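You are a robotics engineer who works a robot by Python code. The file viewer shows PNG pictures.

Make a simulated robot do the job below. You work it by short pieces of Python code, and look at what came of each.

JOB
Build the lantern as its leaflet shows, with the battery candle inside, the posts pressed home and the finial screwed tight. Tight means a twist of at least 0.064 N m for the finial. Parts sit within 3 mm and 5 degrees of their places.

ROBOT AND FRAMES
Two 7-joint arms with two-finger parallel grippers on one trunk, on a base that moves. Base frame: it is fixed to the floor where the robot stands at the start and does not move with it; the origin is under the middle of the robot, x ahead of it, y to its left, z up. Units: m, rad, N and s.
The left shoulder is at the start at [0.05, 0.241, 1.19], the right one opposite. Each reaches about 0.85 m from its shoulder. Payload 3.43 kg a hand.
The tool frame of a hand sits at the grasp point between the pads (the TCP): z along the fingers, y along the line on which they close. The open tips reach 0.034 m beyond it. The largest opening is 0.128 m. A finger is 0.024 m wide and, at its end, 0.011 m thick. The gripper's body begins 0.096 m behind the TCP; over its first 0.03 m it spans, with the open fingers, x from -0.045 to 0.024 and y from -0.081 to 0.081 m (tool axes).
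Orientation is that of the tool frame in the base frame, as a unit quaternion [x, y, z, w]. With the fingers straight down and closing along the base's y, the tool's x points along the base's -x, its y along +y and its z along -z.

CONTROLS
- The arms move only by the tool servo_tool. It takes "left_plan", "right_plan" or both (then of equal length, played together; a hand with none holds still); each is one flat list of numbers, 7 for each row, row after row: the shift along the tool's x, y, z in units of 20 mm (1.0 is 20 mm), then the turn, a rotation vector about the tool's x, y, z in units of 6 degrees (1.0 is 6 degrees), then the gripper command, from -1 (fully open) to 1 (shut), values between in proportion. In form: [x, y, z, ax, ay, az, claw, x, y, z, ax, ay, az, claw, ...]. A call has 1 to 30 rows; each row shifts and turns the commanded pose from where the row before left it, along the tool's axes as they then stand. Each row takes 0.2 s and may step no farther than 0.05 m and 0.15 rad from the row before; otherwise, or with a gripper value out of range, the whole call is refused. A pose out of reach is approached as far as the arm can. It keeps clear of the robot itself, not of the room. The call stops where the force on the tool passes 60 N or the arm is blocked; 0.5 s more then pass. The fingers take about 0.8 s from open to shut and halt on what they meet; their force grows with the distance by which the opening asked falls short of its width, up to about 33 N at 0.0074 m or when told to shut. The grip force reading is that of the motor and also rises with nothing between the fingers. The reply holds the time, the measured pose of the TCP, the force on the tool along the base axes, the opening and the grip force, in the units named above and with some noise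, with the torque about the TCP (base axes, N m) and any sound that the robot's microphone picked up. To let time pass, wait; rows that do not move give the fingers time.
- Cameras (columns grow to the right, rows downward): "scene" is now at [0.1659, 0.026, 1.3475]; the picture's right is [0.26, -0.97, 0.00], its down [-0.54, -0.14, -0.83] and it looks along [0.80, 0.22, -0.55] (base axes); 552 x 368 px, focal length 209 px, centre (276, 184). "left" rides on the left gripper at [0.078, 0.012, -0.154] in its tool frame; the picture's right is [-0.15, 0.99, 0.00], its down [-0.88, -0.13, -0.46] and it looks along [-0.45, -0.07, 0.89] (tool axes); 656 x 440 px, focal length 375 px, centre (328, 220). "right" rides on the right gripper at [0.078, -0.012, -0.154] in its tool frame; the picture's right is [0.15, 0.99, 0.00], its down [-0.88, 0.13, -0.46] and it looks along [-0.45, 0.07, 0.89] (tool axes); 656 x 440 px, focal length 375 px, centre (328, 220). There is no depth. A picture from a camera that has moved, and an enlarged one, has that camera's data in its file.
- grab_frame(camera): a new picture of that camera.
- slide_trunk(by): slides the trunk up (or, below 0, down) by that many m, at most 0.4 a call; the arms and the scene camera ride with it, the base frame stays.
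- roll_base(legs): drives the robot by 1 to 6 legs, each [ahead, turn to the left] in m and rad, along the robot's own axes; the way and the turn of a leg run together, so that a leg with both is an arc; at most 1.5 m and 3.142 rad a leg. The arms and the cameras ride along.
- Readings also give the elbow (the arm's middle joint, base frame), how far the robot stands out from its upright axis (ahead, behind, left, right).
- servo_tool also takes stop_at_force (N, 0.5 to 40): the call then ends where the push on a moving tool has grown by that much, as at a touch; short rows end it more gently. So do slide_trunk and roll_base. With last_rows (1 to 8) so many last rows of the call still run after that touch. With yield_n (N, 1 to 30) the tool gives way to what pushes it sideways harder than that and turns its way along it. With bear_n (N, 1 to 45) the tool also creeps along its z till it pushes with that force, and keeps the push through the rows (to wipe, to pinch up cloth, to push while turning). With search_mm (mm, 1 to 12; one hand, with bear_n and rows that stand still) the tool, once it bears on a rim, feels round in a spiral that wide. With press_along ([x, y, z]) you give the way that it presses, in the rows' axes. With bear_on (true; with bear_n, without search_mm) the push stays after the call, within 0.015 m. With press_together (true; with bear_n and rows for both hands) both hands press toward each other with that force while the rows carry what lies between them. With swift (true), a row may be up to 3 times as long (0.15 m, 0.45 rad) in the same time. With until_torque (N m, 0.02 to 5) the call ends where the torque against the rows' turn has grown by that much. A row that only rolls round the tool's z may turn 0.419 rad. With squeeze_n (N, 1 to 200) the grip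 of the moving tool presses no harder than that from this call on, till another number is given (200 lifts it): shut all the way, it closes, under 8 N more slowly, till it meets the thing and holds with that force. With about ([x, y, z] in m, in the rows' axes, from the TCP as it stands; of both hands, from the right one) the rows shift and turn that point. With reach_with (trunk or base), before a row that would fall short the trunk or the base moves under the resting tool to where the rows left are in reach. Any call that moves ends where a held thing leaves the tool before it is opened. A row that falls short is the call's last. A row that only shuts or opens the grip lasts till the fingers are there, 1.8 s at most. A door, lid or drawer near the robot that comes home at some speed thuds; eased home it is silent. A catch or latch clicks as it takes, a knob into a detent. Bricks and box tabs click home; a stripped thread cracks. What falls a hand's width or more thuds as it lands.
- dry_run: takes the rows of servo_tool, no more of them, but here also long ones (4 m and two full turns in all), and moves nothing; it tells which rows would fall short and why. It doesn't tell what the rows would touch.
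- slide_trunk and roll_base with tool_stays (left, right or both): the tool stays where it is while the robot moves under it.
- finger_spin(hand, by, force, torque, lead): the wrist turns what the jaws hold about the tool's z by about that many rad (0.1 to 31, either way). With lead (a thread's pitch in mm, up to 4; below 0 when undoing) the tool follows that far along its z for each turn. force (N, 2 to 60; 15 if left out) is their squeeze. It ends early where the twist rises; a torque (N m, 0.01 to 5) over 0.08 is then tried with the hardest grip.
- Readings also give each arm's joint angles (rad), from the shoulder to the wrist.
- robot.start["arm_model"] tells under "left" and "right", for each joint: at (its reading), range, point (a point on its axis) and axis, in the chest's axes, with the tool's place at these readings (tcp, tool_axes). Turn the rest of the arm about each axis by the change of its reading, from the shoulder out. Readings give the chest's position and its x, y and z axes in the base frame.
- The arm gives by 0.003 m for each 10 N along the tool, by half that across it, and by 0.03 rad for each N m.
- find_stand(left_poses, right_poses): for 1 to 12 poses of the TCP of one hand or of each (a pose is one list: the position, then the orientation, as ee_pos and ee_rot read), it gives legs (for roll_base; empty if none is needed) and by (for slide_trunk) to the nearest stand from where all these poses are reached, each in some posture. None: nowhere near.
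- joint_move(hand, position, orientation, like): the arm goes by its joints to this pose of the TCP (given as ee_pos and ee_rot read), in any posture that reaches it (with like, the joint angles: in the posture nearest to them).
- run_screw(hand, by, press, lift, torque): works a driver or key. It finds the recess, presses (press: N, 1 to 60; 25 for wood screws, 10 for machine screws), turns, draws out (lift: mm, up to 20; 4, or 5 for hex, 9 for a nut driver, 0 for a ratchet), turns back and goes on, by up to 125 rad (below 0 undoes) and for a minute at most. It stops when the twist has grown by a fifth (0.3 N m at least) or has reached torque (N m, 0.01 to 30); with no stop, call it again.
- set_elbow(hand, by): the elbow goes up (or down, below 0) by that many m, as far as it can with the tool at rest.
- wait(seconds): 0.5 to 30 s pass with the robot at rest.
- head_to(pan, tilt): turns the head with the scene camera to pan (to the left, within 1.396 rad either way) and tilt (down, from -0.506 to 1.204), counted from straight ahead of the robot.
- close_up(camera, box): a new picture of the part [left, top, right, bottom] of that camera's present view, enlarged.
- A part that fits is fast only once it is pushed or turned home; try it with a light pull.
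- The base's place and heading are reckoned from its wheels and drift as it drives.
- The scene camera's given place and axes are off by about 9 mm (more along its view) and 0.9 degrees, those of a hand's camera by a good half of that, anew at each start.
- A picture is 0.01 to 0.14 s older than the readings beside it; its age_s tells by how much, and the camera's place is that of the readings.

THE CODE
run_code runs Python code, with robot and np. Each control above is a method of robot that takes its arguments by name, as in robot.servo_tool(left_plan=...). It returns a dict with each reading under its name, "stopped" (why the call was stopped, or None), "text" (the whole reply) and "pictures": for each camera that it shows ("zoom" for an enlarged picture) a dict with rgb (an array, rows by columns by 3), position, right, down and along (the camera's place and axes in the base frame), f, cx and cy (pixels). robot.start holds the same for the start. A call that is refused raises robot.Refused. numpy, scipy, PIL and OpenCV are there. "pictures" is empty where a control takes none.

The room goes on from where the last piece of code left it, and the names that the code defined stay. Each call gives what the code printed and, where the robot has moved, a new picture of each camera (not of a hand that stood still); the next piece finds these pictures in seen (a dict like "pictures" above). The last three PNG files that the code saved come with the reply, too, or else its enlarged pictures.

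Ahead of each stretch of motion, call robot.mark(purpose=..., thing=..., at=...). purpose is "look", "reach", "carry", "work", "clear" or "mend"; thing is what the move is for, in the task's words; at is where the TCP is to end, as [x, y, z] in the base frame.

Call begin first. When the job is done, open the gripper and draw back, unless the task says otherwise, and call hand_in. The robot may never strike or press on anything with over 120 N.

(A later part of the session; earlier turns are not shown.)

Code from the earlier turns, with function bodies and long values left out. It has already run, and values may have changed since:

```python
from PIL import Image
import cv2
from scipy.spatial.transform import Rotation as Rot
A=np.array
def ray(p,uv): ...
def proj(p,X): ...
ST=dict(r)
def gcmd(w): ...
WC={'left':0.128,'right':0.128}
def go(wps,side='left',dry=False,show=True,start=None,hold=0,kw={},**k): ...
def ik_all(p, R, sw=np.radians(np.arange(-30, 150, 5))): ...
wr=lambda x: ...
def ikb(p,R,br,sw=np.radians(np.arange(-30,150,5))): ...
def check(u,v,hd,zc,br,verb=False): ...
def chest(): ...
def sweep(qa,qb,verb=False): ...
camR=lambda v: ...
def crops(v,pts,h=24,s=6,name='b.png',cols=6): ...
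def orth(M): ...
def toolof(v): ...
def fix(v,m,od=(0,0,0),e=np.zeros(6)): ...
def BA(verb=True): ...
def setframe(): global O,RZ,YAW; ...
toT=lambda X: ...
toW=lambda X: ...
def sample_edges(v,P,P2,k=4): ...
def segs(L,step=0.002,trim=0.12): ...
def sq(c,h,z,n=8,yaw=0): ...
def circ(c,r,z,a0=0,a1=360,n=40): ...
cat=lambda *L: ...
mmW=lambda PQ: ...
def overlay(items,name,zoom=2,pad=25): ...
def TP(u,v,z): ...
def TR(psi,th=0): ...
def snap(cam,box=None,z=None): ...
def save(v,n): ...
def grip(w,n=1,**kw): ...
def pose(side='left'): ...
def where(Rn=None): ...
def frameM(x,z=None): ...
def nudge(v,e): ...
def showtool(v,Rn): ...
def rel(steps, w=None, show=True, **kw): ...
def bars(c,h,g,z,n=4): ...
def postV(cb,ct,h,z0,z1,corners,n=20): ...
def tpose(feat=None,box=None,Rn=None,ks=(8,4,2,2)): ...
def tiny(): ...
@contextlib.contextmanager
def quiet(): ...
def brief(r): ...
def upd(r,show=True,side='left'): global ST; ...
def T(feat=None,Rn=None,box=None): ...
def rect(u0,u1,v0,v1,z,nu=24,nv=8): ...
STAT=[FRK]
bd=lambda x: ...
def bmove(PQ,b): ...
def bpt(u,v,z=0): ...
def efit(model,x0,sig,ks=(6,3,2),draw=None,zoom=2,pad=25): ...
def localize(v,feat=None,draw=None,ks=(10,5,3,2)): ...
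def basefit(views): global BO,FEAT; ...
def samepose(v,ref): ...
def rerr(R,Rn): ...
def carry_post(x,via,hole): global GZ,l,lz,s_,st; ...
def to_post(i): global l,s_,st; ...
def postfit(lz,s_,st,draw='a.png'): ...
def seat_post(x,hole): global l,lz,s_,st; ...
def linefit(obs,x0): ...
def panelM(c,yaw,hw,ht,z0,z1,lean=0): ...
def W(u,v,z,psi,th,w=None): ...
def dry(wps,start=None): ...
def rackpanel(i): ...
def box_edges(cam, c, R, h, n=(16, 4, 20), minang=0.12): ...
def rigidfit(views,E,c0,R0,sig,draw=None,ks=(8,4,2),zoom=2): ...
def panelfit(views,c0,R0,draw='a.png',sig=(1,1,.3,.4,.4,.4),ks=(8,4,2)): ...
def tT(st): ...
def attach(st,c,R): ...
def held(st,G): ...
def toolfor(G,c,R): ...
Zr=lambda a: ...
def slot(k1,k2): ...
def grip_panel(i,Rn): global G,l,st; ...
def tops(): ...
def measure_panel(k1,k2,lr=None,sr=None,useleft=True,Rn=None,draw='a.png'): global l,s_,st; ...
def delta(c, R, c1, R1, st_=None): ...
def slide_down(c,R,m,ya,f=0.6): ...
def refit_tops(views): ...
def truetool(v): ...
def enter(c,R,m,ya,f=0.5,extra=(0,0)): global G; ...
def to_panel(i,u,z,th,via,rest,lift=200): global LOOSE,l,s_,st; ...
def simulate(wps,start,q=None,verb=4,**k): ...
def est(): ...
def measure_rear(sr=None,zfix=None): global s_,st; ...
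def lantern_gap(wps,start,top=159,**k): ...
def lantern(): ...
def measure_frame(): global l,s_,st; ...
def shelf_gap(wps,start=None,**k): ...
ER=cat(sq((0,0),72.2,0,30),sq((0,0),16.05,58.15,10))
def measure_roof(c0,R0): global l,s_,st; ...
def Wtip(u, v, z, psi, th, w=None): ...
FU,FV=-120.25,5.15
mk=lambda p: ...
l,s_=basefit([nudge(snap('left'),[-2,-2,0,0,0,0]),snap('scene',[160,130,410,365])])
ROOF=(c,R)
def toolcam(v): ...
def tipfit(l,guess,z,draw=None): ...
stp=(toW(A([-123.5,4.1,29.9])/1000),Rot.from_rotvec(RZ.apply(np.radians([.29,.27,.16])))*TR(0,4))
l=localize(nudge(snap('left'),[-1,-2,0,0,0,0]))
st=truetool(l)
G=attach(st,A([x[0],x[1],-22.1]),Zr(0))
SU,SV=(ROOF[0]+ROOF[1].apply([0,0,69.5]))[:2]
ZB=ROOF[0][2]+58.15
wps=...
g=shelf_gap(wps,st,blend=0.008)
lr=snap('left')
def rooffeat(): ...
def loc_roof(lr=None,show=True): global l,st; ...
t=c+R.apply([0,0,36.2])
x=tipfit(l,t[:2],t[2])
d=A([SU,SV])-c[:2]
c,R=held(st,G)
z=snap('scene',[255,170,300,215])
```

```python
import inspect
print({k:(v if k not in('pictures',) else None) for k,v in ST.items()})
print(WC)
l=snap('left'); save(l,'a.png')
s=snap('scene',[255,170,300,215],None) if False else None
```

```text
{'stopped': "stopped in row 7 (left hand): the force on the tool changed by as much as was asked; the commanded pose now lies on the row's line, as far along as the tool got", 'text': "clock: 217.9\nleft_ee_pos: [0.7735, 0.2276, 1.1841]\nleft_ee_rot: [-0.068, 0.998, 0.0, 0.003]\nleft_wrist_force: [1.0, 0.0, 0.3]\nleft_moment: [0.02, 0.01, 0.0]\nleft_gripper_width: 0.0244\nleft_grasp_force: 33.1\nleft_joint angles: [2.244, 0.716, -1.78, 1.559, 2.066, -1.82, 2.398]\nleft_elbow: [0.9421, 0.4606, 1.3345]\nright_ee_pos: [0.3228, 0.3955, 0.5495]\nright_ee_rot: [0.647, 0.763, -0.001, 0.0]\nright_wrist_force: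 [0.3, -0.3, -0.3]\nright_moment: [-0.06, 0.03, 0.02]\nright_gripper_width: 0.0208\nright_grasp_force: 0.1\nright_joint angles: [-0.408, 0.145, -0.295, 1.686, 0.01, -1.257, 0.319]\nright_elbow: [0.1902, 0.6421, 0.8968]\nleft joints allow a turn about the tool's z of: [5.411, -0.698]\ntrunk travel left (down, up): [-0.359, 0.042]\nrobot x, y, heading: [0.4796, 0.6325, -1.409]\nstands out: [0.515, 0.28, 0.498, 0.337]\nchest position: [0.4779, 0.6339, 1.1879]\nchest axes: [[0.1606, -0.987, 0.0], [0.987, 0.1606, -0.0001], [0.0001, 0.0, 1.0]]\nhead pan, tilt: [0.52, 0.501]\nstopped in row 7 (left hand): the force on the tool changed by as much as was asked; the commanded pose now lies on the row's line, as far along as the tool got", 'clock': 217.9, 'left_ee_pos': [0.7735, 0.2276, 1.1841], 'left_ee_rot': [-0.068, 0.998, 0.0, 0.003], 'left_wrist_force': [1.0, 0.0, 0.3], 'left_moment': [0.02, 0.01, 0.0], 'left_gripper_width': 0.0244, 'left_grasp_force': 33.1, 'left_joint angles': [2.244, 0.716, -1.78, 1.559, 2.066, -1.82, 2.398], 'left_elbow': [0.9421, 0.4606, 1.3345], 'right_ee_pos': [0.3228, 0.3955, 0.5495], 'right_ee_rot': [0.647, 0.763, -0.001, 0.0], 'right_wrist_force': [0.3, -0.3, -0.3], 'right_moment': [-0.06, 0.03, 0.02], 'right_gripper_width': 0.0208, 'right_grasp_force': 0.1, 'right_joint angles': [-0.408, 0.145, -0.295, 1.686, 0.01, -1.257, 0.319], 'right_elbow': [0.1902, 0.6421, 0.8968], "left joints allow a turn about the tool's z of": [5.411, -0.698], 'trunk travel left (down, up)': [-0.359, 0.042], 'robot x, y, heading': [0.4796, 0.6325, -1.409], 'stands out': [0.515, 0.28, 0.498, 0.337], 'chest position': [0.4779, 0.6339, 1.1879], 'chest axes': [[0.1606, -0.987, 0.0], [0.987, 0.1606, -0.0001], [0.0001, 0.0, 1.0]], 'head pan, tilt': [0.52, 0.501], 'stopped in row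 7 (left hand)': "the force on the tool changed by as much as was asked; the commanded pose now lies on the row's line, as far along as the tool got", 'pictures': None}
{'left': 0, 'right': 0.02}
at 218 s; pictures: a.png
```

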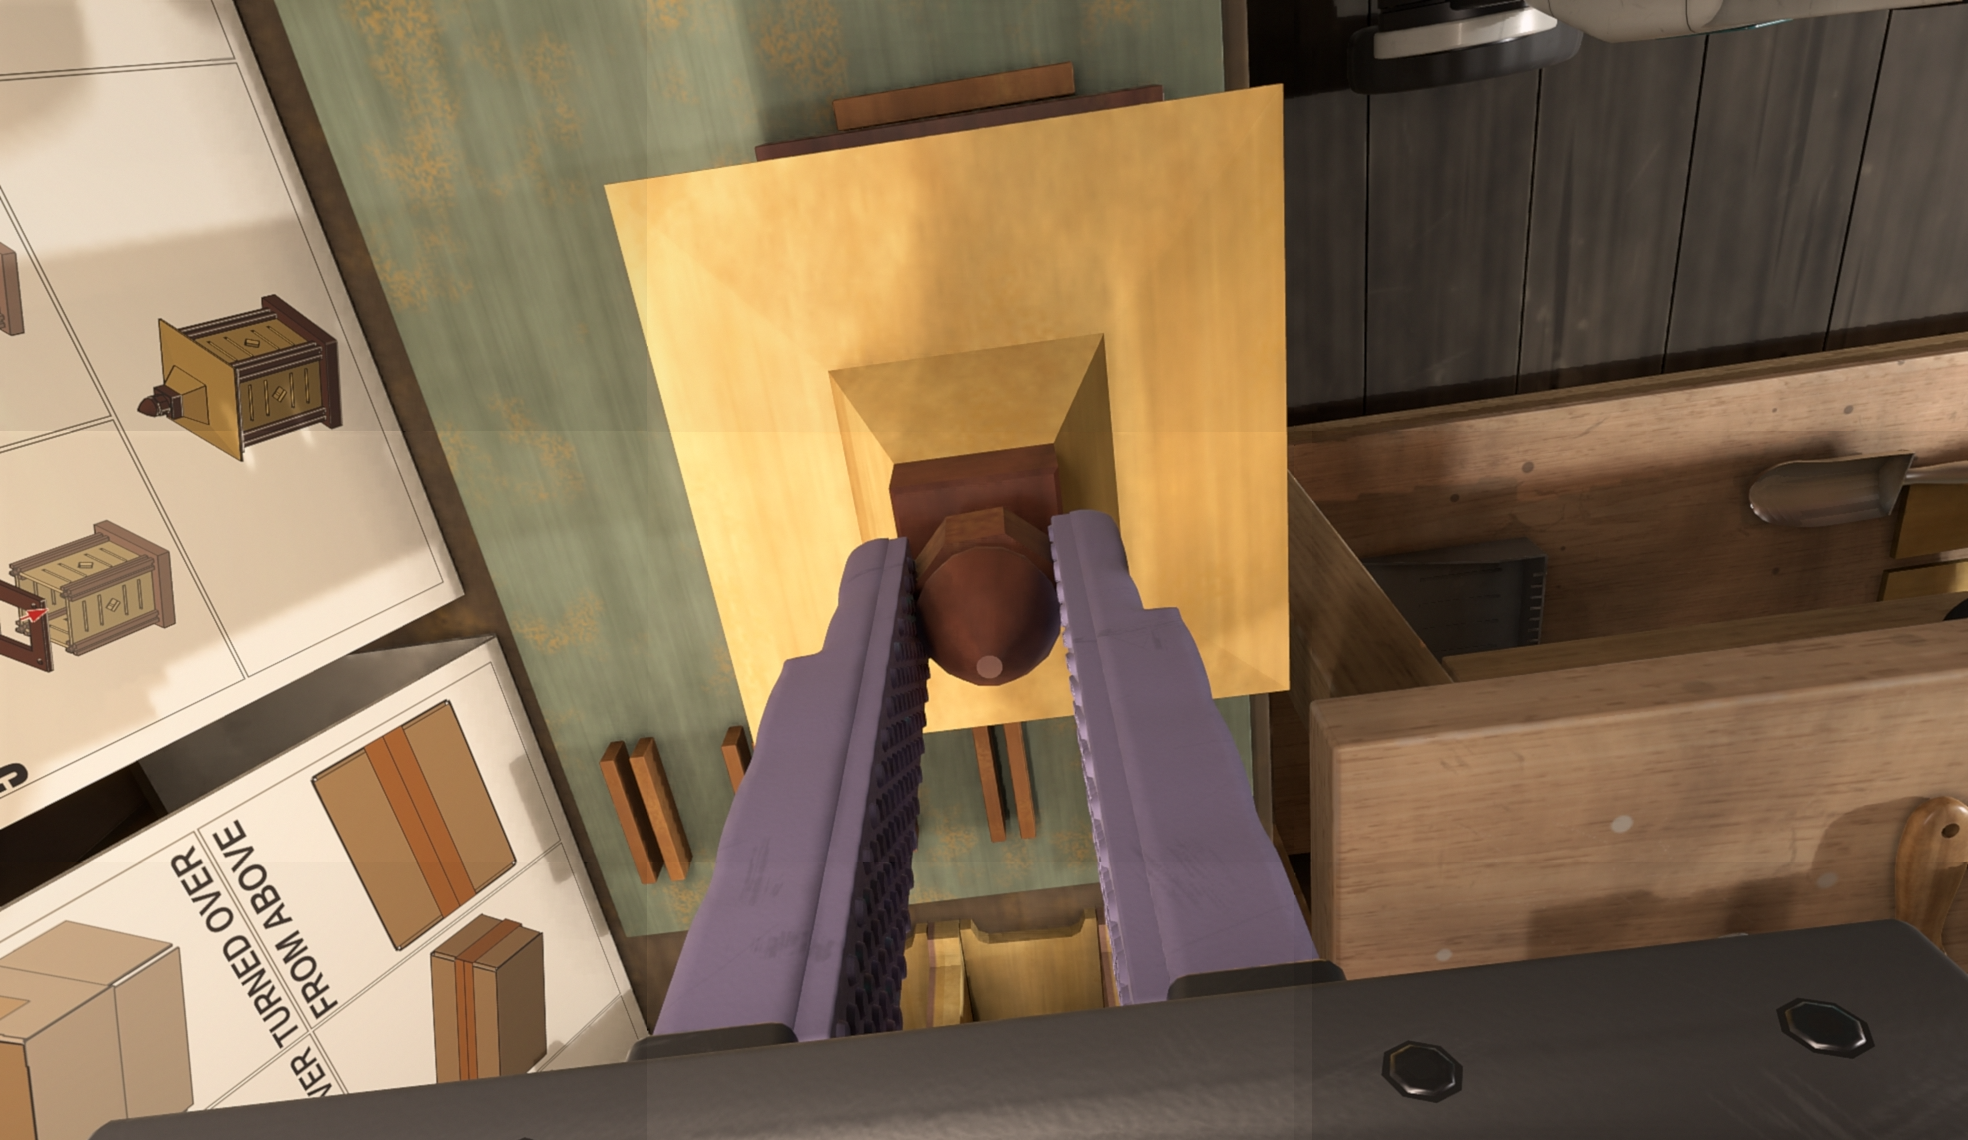

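```python
rows=[0,0,0,0,0,3.75,1]*12
r=robot.dry_run(left_plan=rows); print(r['text'] if isinstance(r,dict) else r)
s0=snap('scene',[255,170,300,215],6); save(s0,'a.png')
s1=snap('scene'); save(s1,'b.png')
loc_roof(); print(held(st,G)[0])
tiny()
```

```text
every row is in reach
tool [  0.97  -0.18 271.4 ] axis at finial [0.43 0.69] lean deg [-0.42  0.11] psi 0.2
[  0.6857  -0.443  231.214 ]
at 218 s; pictures: scene, a.png, b.png, z.png
```

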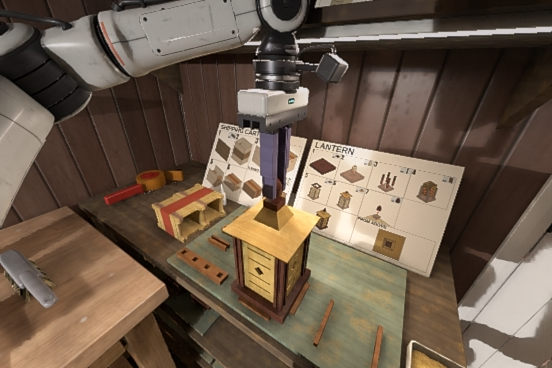

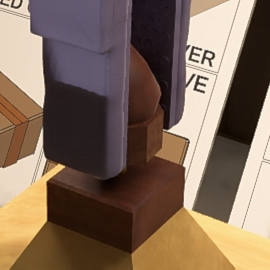

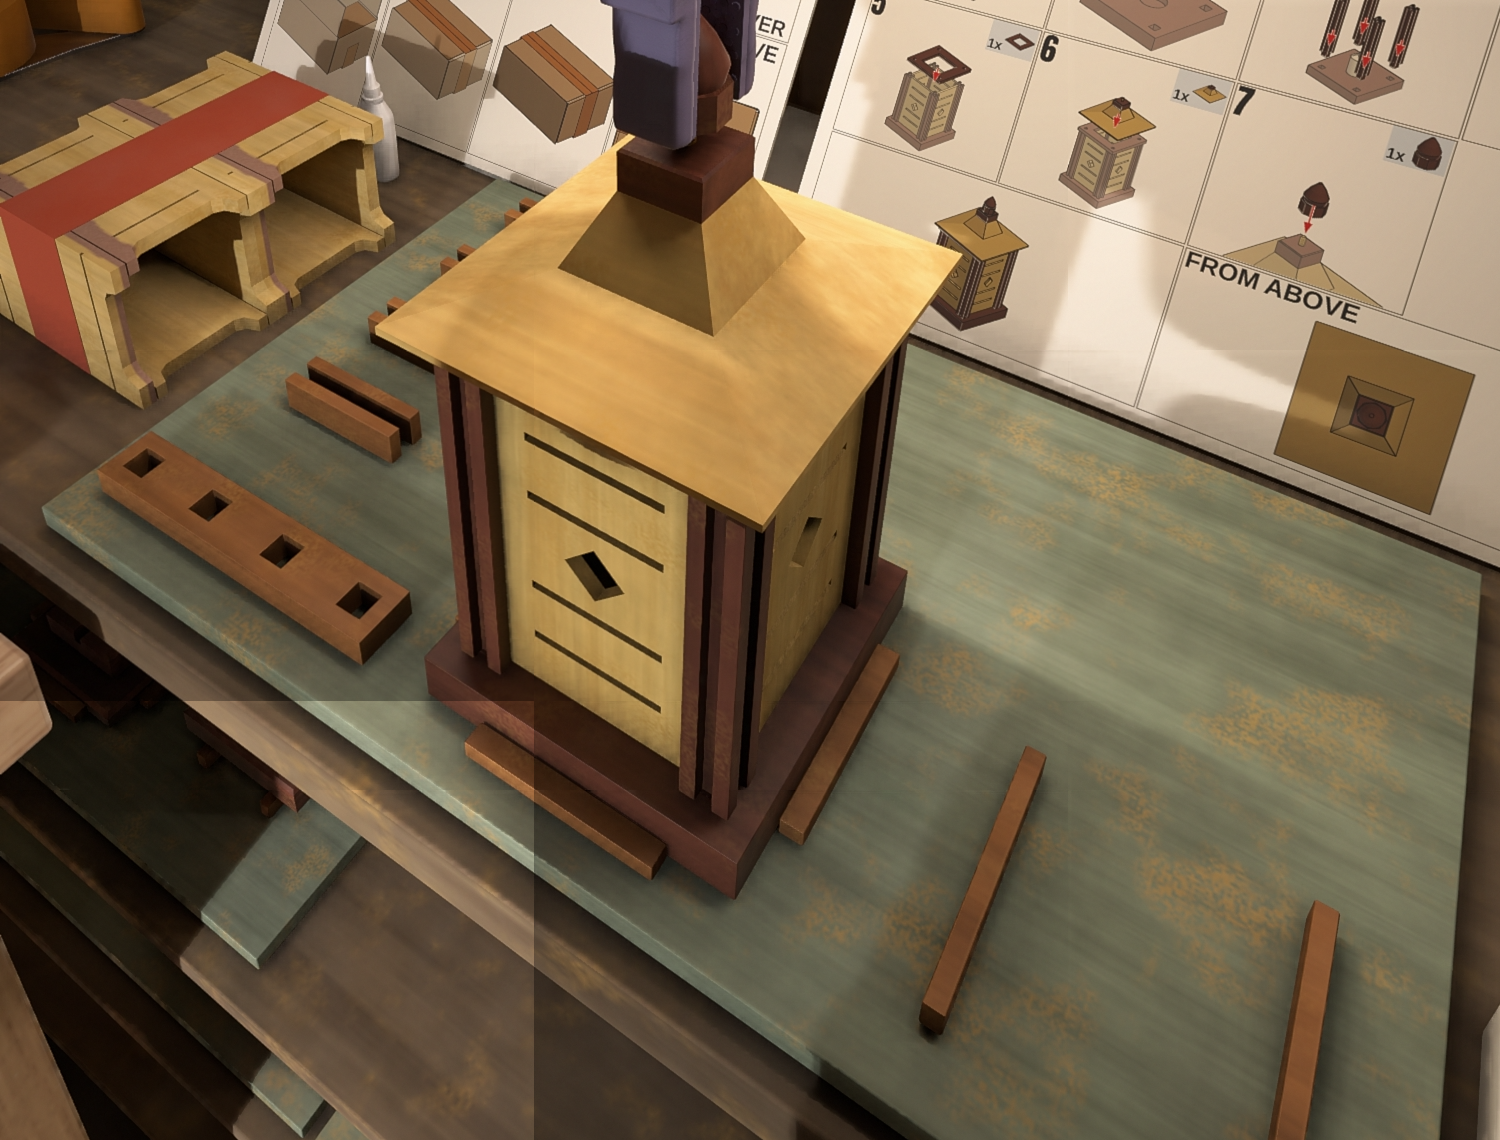

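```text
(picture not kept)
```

```python
print(G[0])
robot.mark(purpose='work',thing='finial',at=[float(x) for x in TP(SU,SV,261)])
ab=[float(G[0][0]/1000),float(G[0][1]/1000),0.0]
rows=[]
for a in (2,3.5,3.8,3.8,3.8,3.8,3.8,3.5,2): rows+=[0,0,0,0,0,a,1]
try:
    r=upd(robot.servo_tool(left_plan=rows,bear_n=5,until_torque=0.15,about=ab))
except robot.Refused as e:
    print('refused',e)
print(ST['text'])
s0=snap('scene',[255,170,300,215],6); save(s0,'a.png')
tiny()
```

```text
[ 0.5735 -0.1791 40.1881]
t 220.4 stop None T [  0.4   1.7 263.5] F [-0.6, 1.1, 4.7] M [0.03, 0.05, 0.01] w 0.0239 gf 33.2 []
clock: 220.4
left_ee_pos: [0.7702, 0.2263, 1.177]
left_ee_rot: [0.998, 0.064, 0.0, 0.001]
left_wrist_force: [-0.6, 1.1, 4.7]
left_moment: [0.03, 0.05, 0.01]
left_gripper_width: 0.0239
left_grasp_force: 33.2
left_joint angles: [1.904, 0.719, -1.312, 1.574, 1.854, -2.033, -0.648]
left_elbow: [0.9475, 0.4274, 1.2708]
right_ee_pos: [0.3227, 0.3956, 0.5495]
right_ee_rot: [0.647, 0.763, -0.001, 0.0]
right_wrist_force: [-0.1, 0.7, 0.2]
right_moment: [-0.01, 0.02, -0.01]
right_gripper_width: 0.0208
right_grasp_force: 0.0
right_joint angles: [-0.408, 0.145, -0.295, 1.686, 0.01, -1.257, 0.319]
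right_elbow: [0.1902, 0.6421, 0.8968]
left joints allow a turn about the tool's z of: [2.269, -4.014]
trunk travel left (down, up): [-0.359, 0.042]
robot x, y, heading: [0.4795, 0.6325, -1.409]
stands out: [0.515, 0.28, 0.5, 0.338]
chest position: [0.4775, 0.6344, 1.1879]
chest axes: [[0.1606, -0.987, 0.0005], [0.987, 0.1606, 0.0003], [-0.0004, 0.0005, 1.0]]
head pan, tilt: [0.52, 0.501]
at 220 s; pictures: scene, left, a.png, z.png
```

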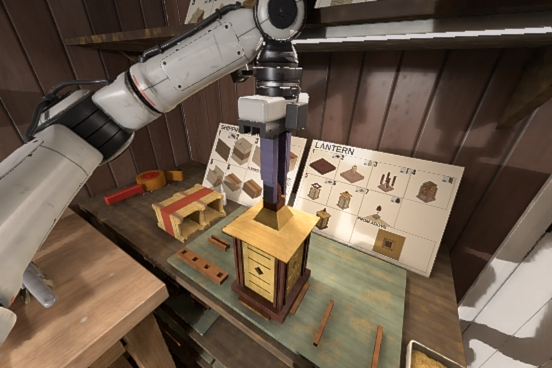

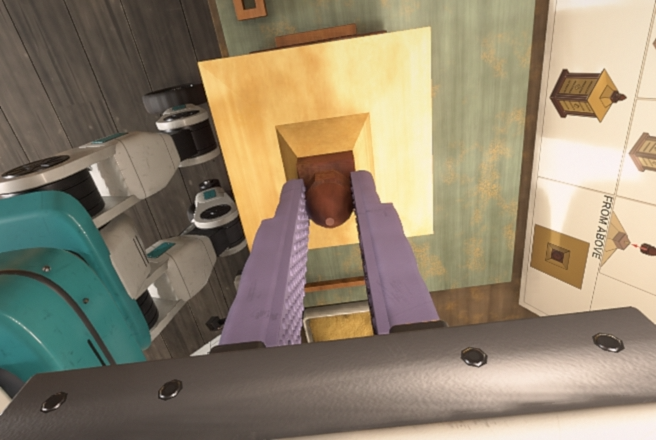

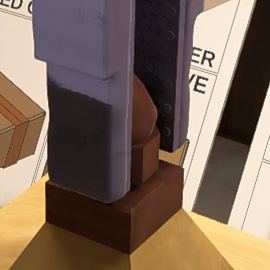

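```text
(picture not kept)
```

```python
loc_roof(); print(held(st,G)[0], 'ZB',ZB)
hp=held(st,G)[0]
print(tipfit(l,hp[:2],hp[2]+36.2))
save(l,'a.png')
tiny()
```

```text
tool [ -0.36  -1.13 263.7 ] axis at finial [-1.17 -0.2 ] lean deg [0.06 0.01] psi 179.9
[  0.168   -0.9643 223.5149] ZB 220.92334040850827
fit [ 0.26 -0.95  2.02] med 0.05 in 1.0 30
[ 0.2586 -0.9532  2.0165]
at 220 s; pictures: a.png, z.png
```

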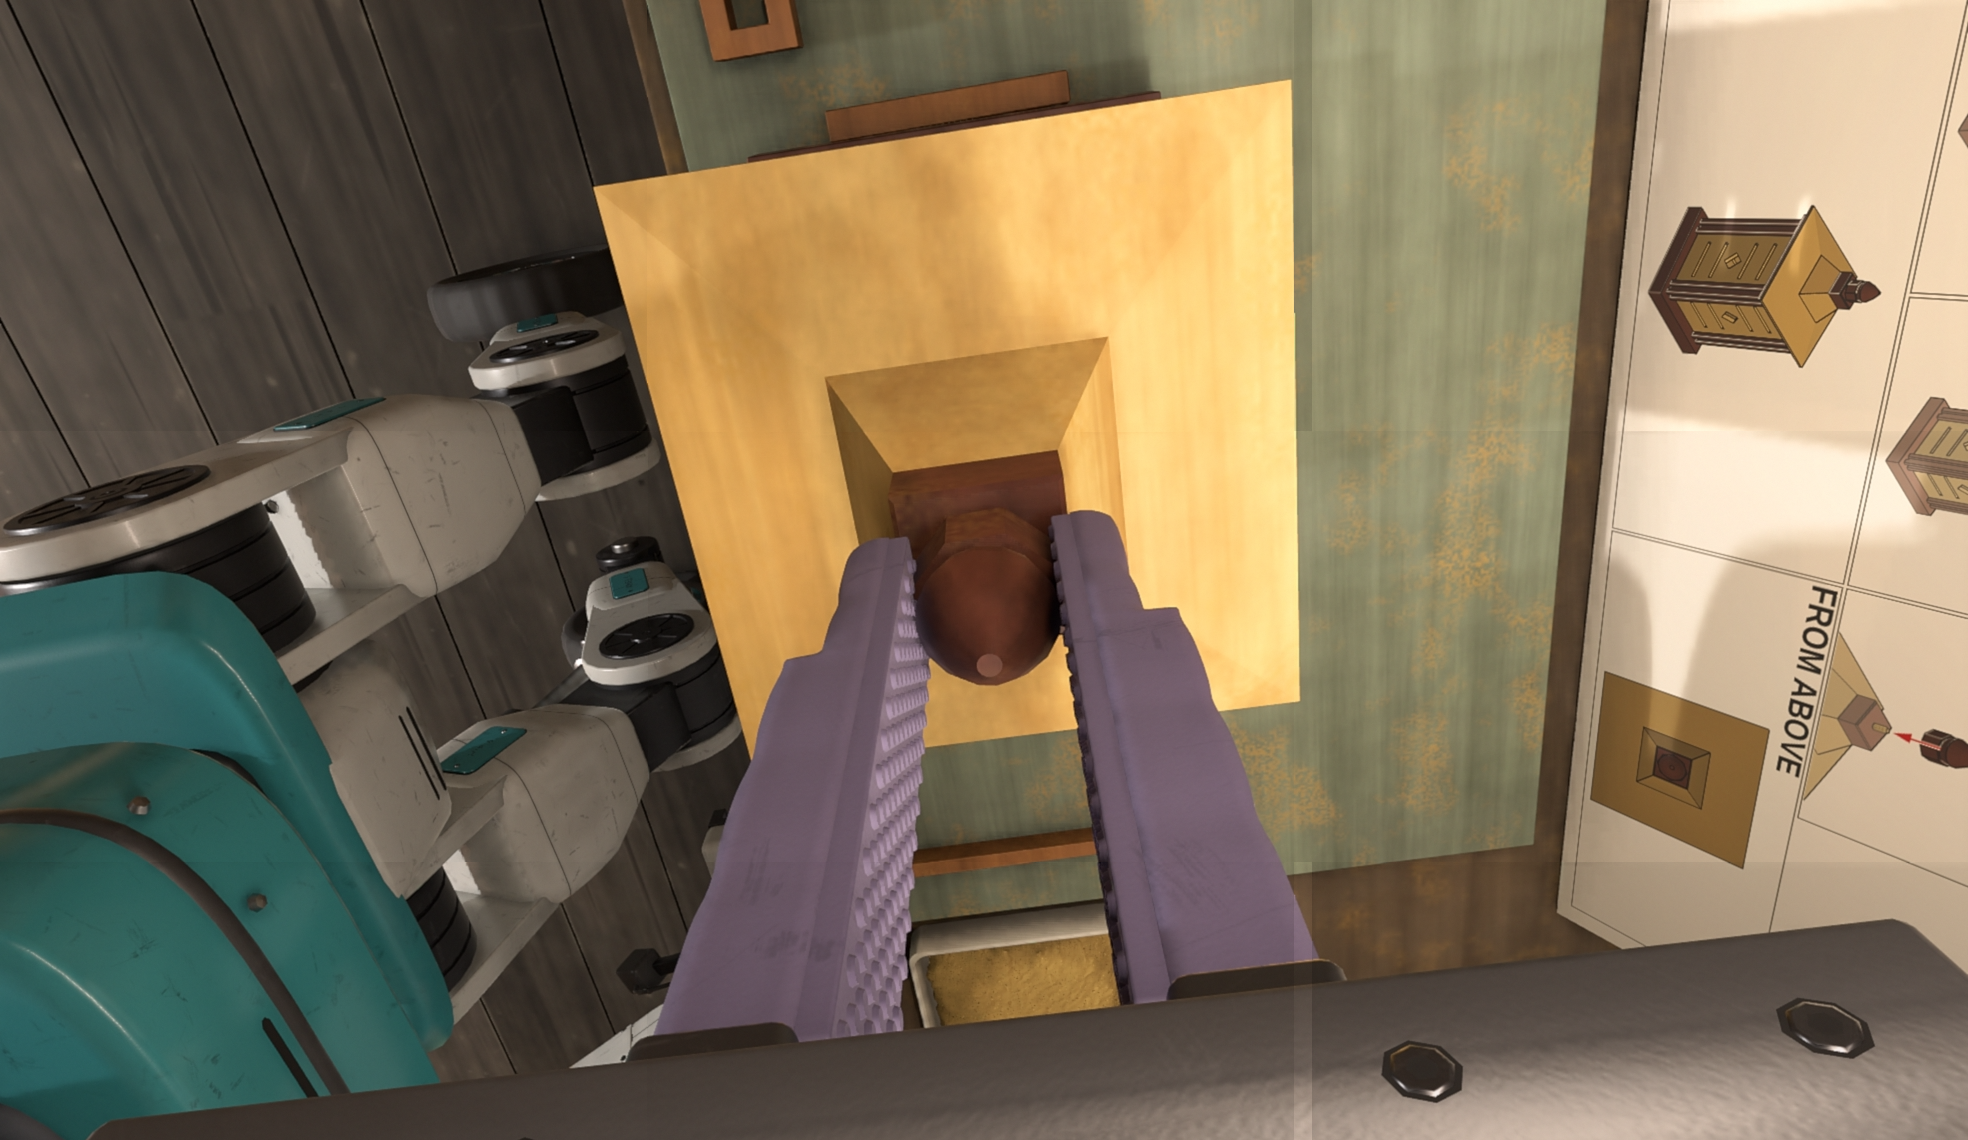

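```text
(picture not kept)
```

```python
r=upd(robot.finger_spin(hand='left',by=3.14,force=15,lead=1.0))
print(r['text'])
WC['left']=r['left_gripper_width']
s0=snap('scene',[255,170,300,215],6); save(s0,'a.png')
loc_roof(); save(l,'b.png')
tiny()
```

```text
t 231.6 stop the arm has no room for the strokes T [  1.9   3.1 261.9] F [-0.5, 1.0, 0.5] M [0.04, 0.0, -0.02] w 0.0266 gf 13.1 ['fingers rolled: 1.92', 'strokes: 5', 'stopped: the arm has no room for the strokes']
clock: 231.6
left_ee_pos: [0.7715, 0.2279, 1.1754]
left_ee_rot: [-0.444, 0.896, -0.001, 0.001]
left_wrist_force: [-0.5, 1.0, 0.5]
left_moment: [0.04, 0.0, -0.02]
left_gripper_width: 0.0266
left_grasp_force: 13.1
left_joint angles: [1.957, 0.733, -1.389, 1.583, 1.885, -1.995, -3.007]
left_elbow: [0.9522, 0.4297, 1.2821]
right_ee_pos: [0.3228, 0.3955, 0.5495]
right_ee_rot: [0.647, 0.763, -0.001, 0.0]
right_wrist_force: [0.3, -0.1, 0.8]
right_moment: [0.0, 0.01, -0.01]
right_gripper_width: 0.0208
right_grasp_force: 0.1
right_joint angles: [-0.408, 0.145, -0.295, 1.686, 0.01, -1.255, 0.319]
right_elbow: [0.1902, 0.6421, 0.8968]
trunk travel left (down, up): [-0.359, 0.042]
robot x, y, heading: [0.4795, 0.6325, -1.409]
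stands out: [0.514, 0.28, 0.501, 0.337]
chest position: [0.4778, 0.634, 1.1881]
chest axes: [[0.1606, -0.987, 0.0], [0.987, 0.1606, 0.0], [0.0, 0.0, 1.0]]
head pan, tilt: [0.52, 0.501]
fingers rolled: 1.92
strokes: 5
stopped: the arm has no room for the strokes
tool [  1.47  -0.14 262.6 ] axis at finial [0.76 0.73] lean deg [-0.1   0.13] psi 45.3
at 232 s; pictures: scene, left, a.png, b.png, z.png
```

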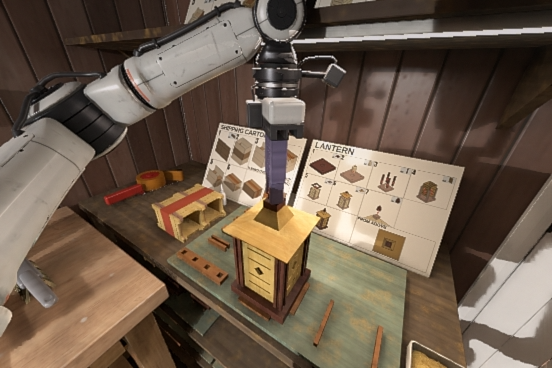

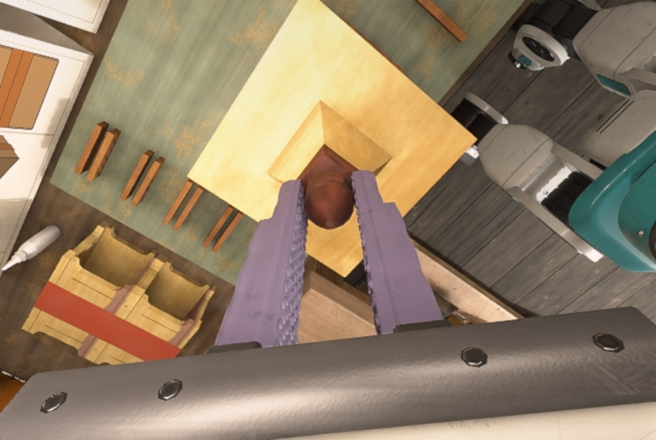

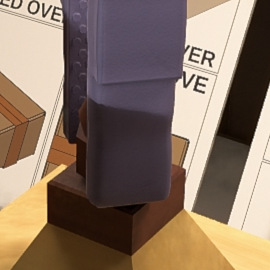

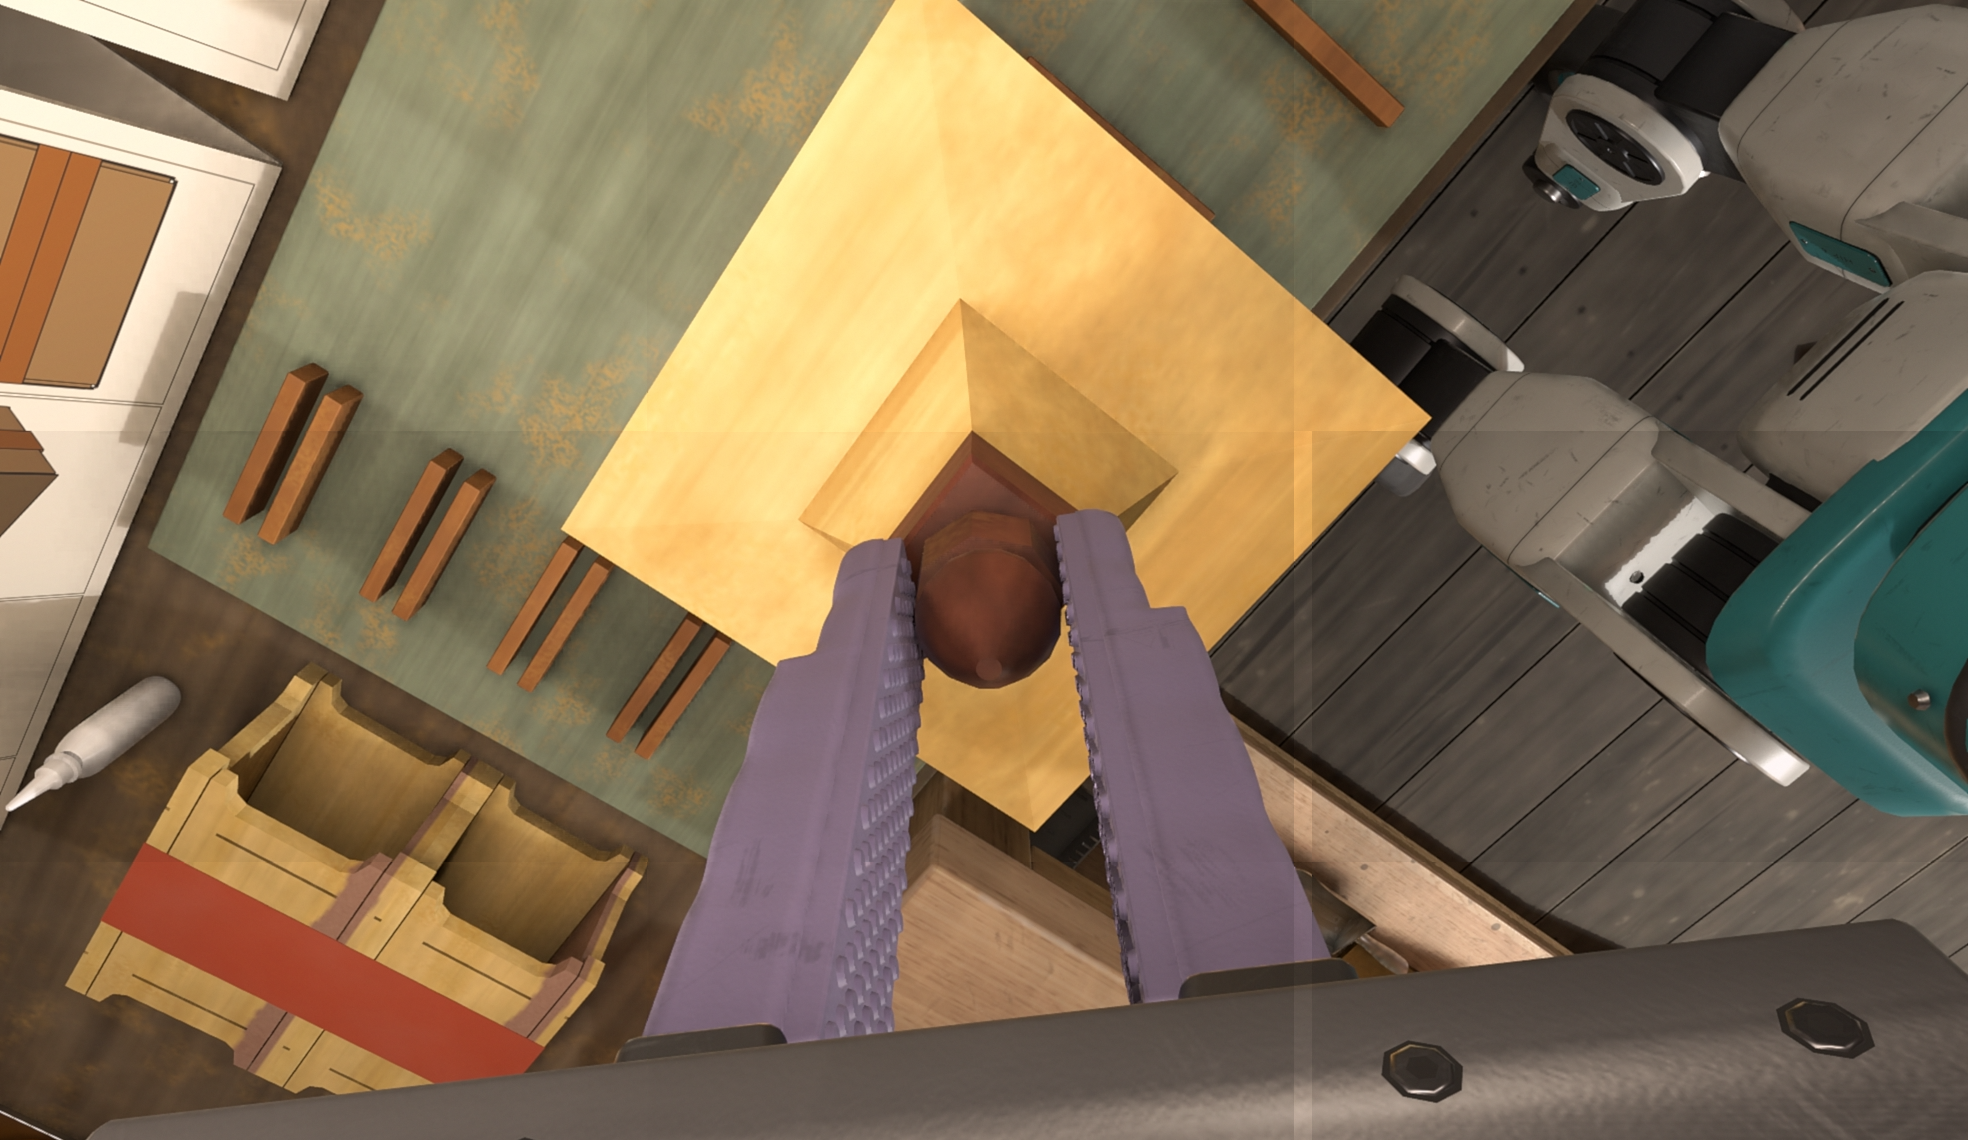

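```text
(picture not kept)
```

```python
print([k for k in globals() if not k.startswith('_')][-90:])
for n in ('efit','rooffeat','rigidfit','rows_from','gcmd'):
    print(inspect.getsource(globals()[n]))
r=robot.dry_run(left_plan=[0,0,0,0,0,-3.75,gcmd(0.036)]*15); print(r['text'])
print([ (j['range']) for j in robot.start['arm_model']['left']['joints']] if 'joints' in robot.start['arm_model']['left'] else robot.start['arm_model']['left'])
tiny()
```

```text
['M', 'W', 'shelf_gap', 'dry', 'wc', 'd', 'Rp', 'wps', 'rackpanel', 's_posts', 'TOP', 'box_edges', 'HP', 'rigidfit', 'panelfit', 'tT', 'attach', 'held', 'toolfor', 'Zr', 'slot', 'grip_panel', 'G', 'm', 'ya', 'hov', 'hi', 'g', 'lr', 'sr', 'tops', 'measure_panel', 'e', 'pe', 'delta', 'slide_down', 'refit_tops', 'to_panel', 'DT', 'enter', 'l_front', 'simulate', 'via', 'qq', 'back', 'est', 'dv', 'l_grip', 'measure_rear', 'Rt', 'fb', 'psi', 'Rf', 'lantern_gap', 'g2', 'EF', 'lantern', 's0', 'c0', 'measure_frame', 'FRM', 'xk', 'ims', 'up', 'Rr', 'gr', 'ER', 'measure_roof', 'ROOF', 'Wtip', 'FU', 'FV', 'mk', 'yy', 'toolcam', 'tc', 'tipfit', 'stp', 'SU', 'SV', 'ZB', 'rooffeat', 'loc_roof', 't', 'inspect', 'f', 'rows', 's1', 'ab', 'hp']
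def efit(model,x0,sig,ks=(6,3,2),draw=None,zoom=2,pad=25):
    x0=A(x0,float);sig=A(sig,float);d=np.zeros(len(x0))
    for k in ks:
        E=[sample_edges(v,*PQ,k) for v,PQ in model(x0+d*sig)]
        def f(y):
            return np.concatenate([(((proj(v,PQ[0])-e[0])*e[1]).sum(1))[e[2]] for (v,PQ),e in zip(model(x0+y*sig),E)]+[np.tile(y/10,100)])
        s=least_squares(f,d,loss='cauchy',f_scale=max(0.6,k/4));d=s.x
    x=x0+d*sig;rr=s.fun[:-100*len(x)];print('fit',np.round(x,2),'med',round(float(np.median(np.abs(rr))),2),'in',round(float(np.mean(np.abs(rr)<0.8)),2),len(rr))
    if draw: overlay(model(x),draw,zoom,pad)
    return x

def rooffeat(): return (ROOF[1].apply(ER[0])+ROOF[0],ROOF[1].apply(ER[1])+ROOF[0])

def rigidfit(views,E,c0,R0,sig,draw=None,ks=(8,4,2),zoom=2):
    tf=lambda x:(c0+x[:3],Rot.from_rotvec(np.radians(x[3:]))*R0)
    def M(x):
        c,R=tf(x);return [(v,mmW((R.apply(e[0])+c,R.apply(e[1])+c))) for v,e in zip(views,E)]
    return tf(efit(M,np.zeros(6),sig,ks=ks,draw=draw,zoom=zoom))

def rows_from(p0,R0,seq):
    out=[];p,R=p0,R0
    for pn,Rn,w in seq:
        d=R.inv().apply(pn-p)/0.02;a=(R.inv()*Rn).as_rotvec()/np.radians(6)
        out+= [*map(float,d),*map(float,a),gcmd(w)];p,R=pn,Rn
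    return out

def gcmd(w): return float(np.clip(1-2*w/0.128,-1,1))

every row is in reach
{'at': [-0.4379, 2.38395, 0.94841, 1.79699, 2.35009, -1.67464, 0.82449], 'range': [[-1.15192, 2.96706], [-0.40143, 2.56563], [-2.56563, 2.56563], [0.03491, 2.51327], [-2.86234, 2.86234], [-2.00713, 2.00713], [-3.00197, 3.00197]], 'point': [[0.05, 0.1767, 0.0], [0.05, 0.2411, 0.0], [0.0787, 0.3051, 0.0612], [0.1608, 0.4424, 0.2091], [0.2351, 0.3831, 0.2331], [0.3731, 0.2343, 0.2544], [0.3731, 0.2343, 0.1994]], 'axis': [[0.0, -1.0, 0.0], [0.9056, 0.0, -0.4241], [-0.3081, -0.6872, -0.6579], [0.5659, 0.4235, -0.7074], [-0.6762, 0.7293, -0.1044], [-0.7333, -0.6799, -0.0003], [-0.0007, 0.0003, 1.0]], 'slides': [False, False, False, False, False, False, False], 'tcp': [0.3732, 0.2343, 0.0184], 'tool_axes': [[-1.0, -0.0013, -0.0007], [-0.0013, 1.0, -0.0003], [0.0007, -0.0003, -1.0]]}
at 232 s; pictures: scene, z.png
```

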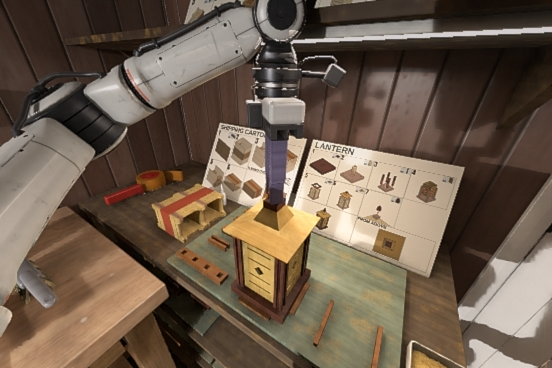

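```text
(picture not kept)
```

```python
for z in (258,259,260): 
    tipfit(l,[SU,SV],z)
from PIL import Image
im=l['rgb'][480:720,870:1110].astype(float)
im=np.clip((im/255)**0.55*255,0,255).astype(np.uint8)
Image.fromarray(im).resize((960,960),Image.BICUBIC).save('a.png')
tiny()
```

```text
fit [ 1.97 -0.22  2.03] med 0.08 in 0.96 25
fit [ 1.56 -0.54  2.02] med 0.08 in 0.96 25
fit [ 1.15 -0.85  2.01] med 0.09 in 0.96 25
at 232 s; pictures: a.png, z.png
```

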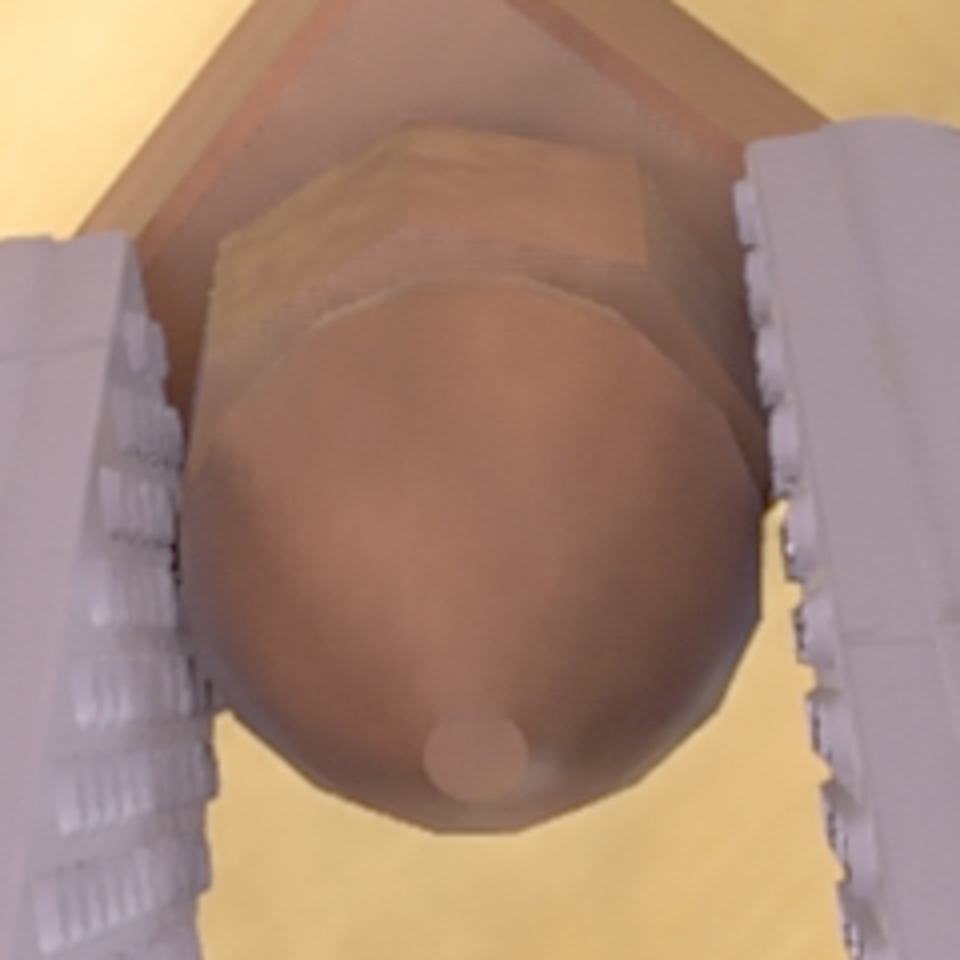

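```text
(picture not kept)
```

```python
def octfit(l,psi_cam,zb,draw=None):
    best=None
    Rc=24.5/2/np.cos(np.pi/8)
    def model(x,ks):
        P=[];Q=[]
        for k in ks:
            a0=np.radians(x[2]+45*k-22.5);a1=a0+np.pi/4
            c0=A([x[0]+Rc*np.cos(a0),x[1]+Rc*np.sin(a0),zb]);c1=A([x[0]+Rc*np.cos(a1),x[1]+Rc*np.sin(a1),zb])
            for t in np.linspace(.1,.9,12): P.append(c0+(c1-c0)*t);Q.append(c0+(c1-c0)*(t+.01))
        return [(l,mmW((A(P),A(Q))))]
    out=[]
    for y0 in (0,15,30):
        ks=[k for k in range(8) if abs((y0+45*k-(psi_cam+180)+180)%360-180)<48]
        out.append(efit(lambda x:model(x,ks),[SU,SV,y0],[2,2,20],ks=(8,4,2),draw=draw,zoom=4,pad=60))
    return out
o=octfit(l,45.3,223,draw='a.png')
from scipy.optimize import least_squares
def unp(l,px,z):
    return least_squares(lambda x:proj(l,toW(A([[x[0],x[1],z]])/1000))[0]-px,[0,0]).x
C=[unp(l,A(p)/4+[870,480],223) for p in ((218,243),(408,120),(638,155))]
print(C,[ (np.degrees(np.arctan2(*(C[i+1]-C[i])[::-1]))%45, np.linalg.norm(C[i+1]-C[i])) for i in range(2)])
tiny()
```

```text
fit [  1.04  -0.86 -17.8 ] med 0.43 in 0.78 32
fit [ 1.17 -0.91 26.34] med 0.27 in 0.91 23
fit [ 1.16 -0.91 26.27] med 0.23 in 0.88 24
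[array([  2.3581, -14.3151]), array([ -7.545 , -10.8843]), array([-12.4149,  -1.5812])] [(np.float64(25.89221666060328), np.float64(10.480525657824302)), (np.float64(27.630374094451597), np.float64(10.500646711400599))]
at 232 s; pictures: a.png, z.png
```

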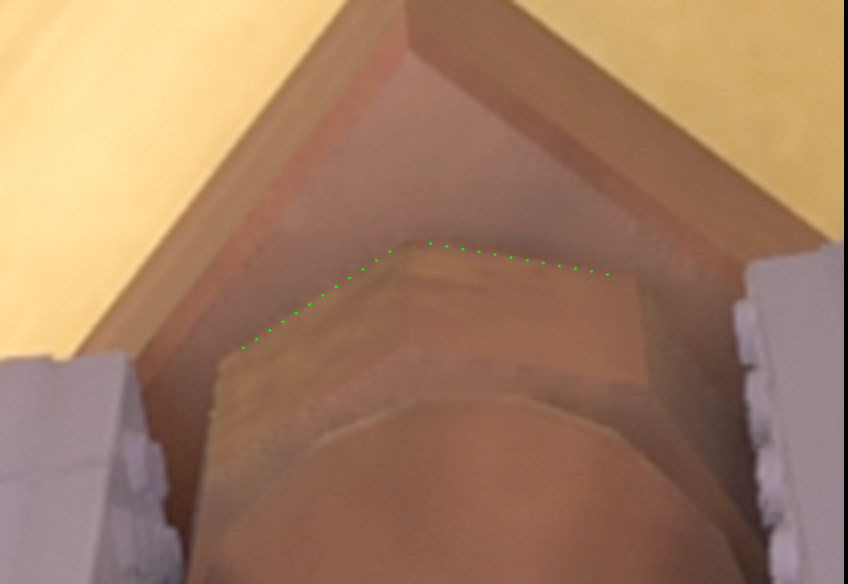

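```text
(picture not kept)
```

```python
def profile(deg,first=8.0,top=23.5):
    a=abs(deg)
    if a<=2*first: return [deg/2]*2
    n=int(np.ceil((a-2*first)/top))
    return list(np.sign(deg)*A([first]+[(a-2*first)/n]*n+[first]))
def backstroke(deg,shift=(0,0,0),w=0.036,lift=0):
    p,R=pose();d=R.inv().apply(RZ.apply(A(shift,float)))/20
    g=gcmd(w);rows=[]
    if lift: rows+=[0,0,-lift/20,0,0,0,1]
    rows+=[0,0,0,0,0,0,g]
    for i,a in enumerate(profile(-deg)):
        rows+=[*(map(float,d) if i==0 else (0,0,0)),0,0,float(a/6),g]
    WC['left']=w
    return upd(robot.servo_tool(left_plan=rows))
r=backstroke(296.2,shift=(-0.6,-0.6,0))
print(r['left_joint angles'],r['left_elbow'],r.get("left joints allow a turn about the tool's z of"))
s0=snap('scene',[255,170,300,215],6); save(s0,'a.png')
loc_roof()
for z in (259,260): tipfit(l,[SU,SV],z)
tiny()
```

```text
t 235.4 stop None T [  2.8   1.7 262.7] F [-1.1, -0.3, 0.7] M [-0.02, 0.01, 0.03] w 0.036 gf 0.1 []
[2.494, 0.637, -2.183, 1.58, 2.265, -1.607, 1.948] [0.9196, 0.4893, 1.3881] [5.061, -1.222]
tool [  1.4   -0.62 262.63] axis at finial [0.65 0.29] lean deg [-0.03  0.05] psi -18.3
fit [ 1.7  -1.26  2.03] med 0.09 in 1.0 30
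fit [ 1.23 -1.03  2.02] med 0.08 in 1.0 30
at 235 s; pictures: scene, left, a.png, z.png
```

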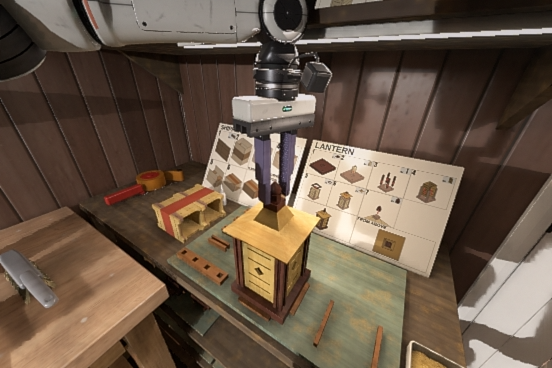

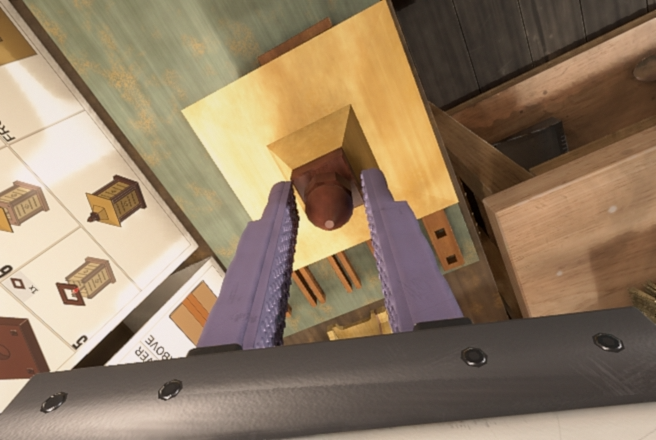

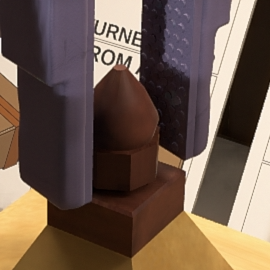

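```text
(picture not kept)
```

```python
def stack(n=6,box=[255,170,300,215]):
    vs=[snap('scene',box,6) for _ in range(n)]
    v=dict(vs[0]);v['rgb']=np.mean([x['rgb'].astype(float) for x in vs],0).round().astype(np.uint8);v['f64']=np.mean([x['rgb'].astype(float) for x in vs],0);return v
def big(v,name,k=4,g=0.5):
    im=np.clip((v['f64']/255)**g*300,0,255).astype(np.uint8)
    Image.fromarray(im).resize((im.shape[1]*k,im.shape[0]*k),Image.BICUBIC).save(name)
sA=stack();big(sA,'a.png')
print(toT(A(sA['position']))*1000)
o=octfit(l,-18.3,224.1,draw='b.png')
tiny()
```

```text
[-175.0342  287.3984  435.8084]
fit [  0.79  -0.69 -17.71] med 0.09 in 0.86 14
fit [ 0.13  0.23 25.06] med 0.44 in 0.86 21
fit [ 0.84 -0.74 26.47] med 0.06 in 1.0 18
at 235 s; pictures: a.png, b.png, z.png
```

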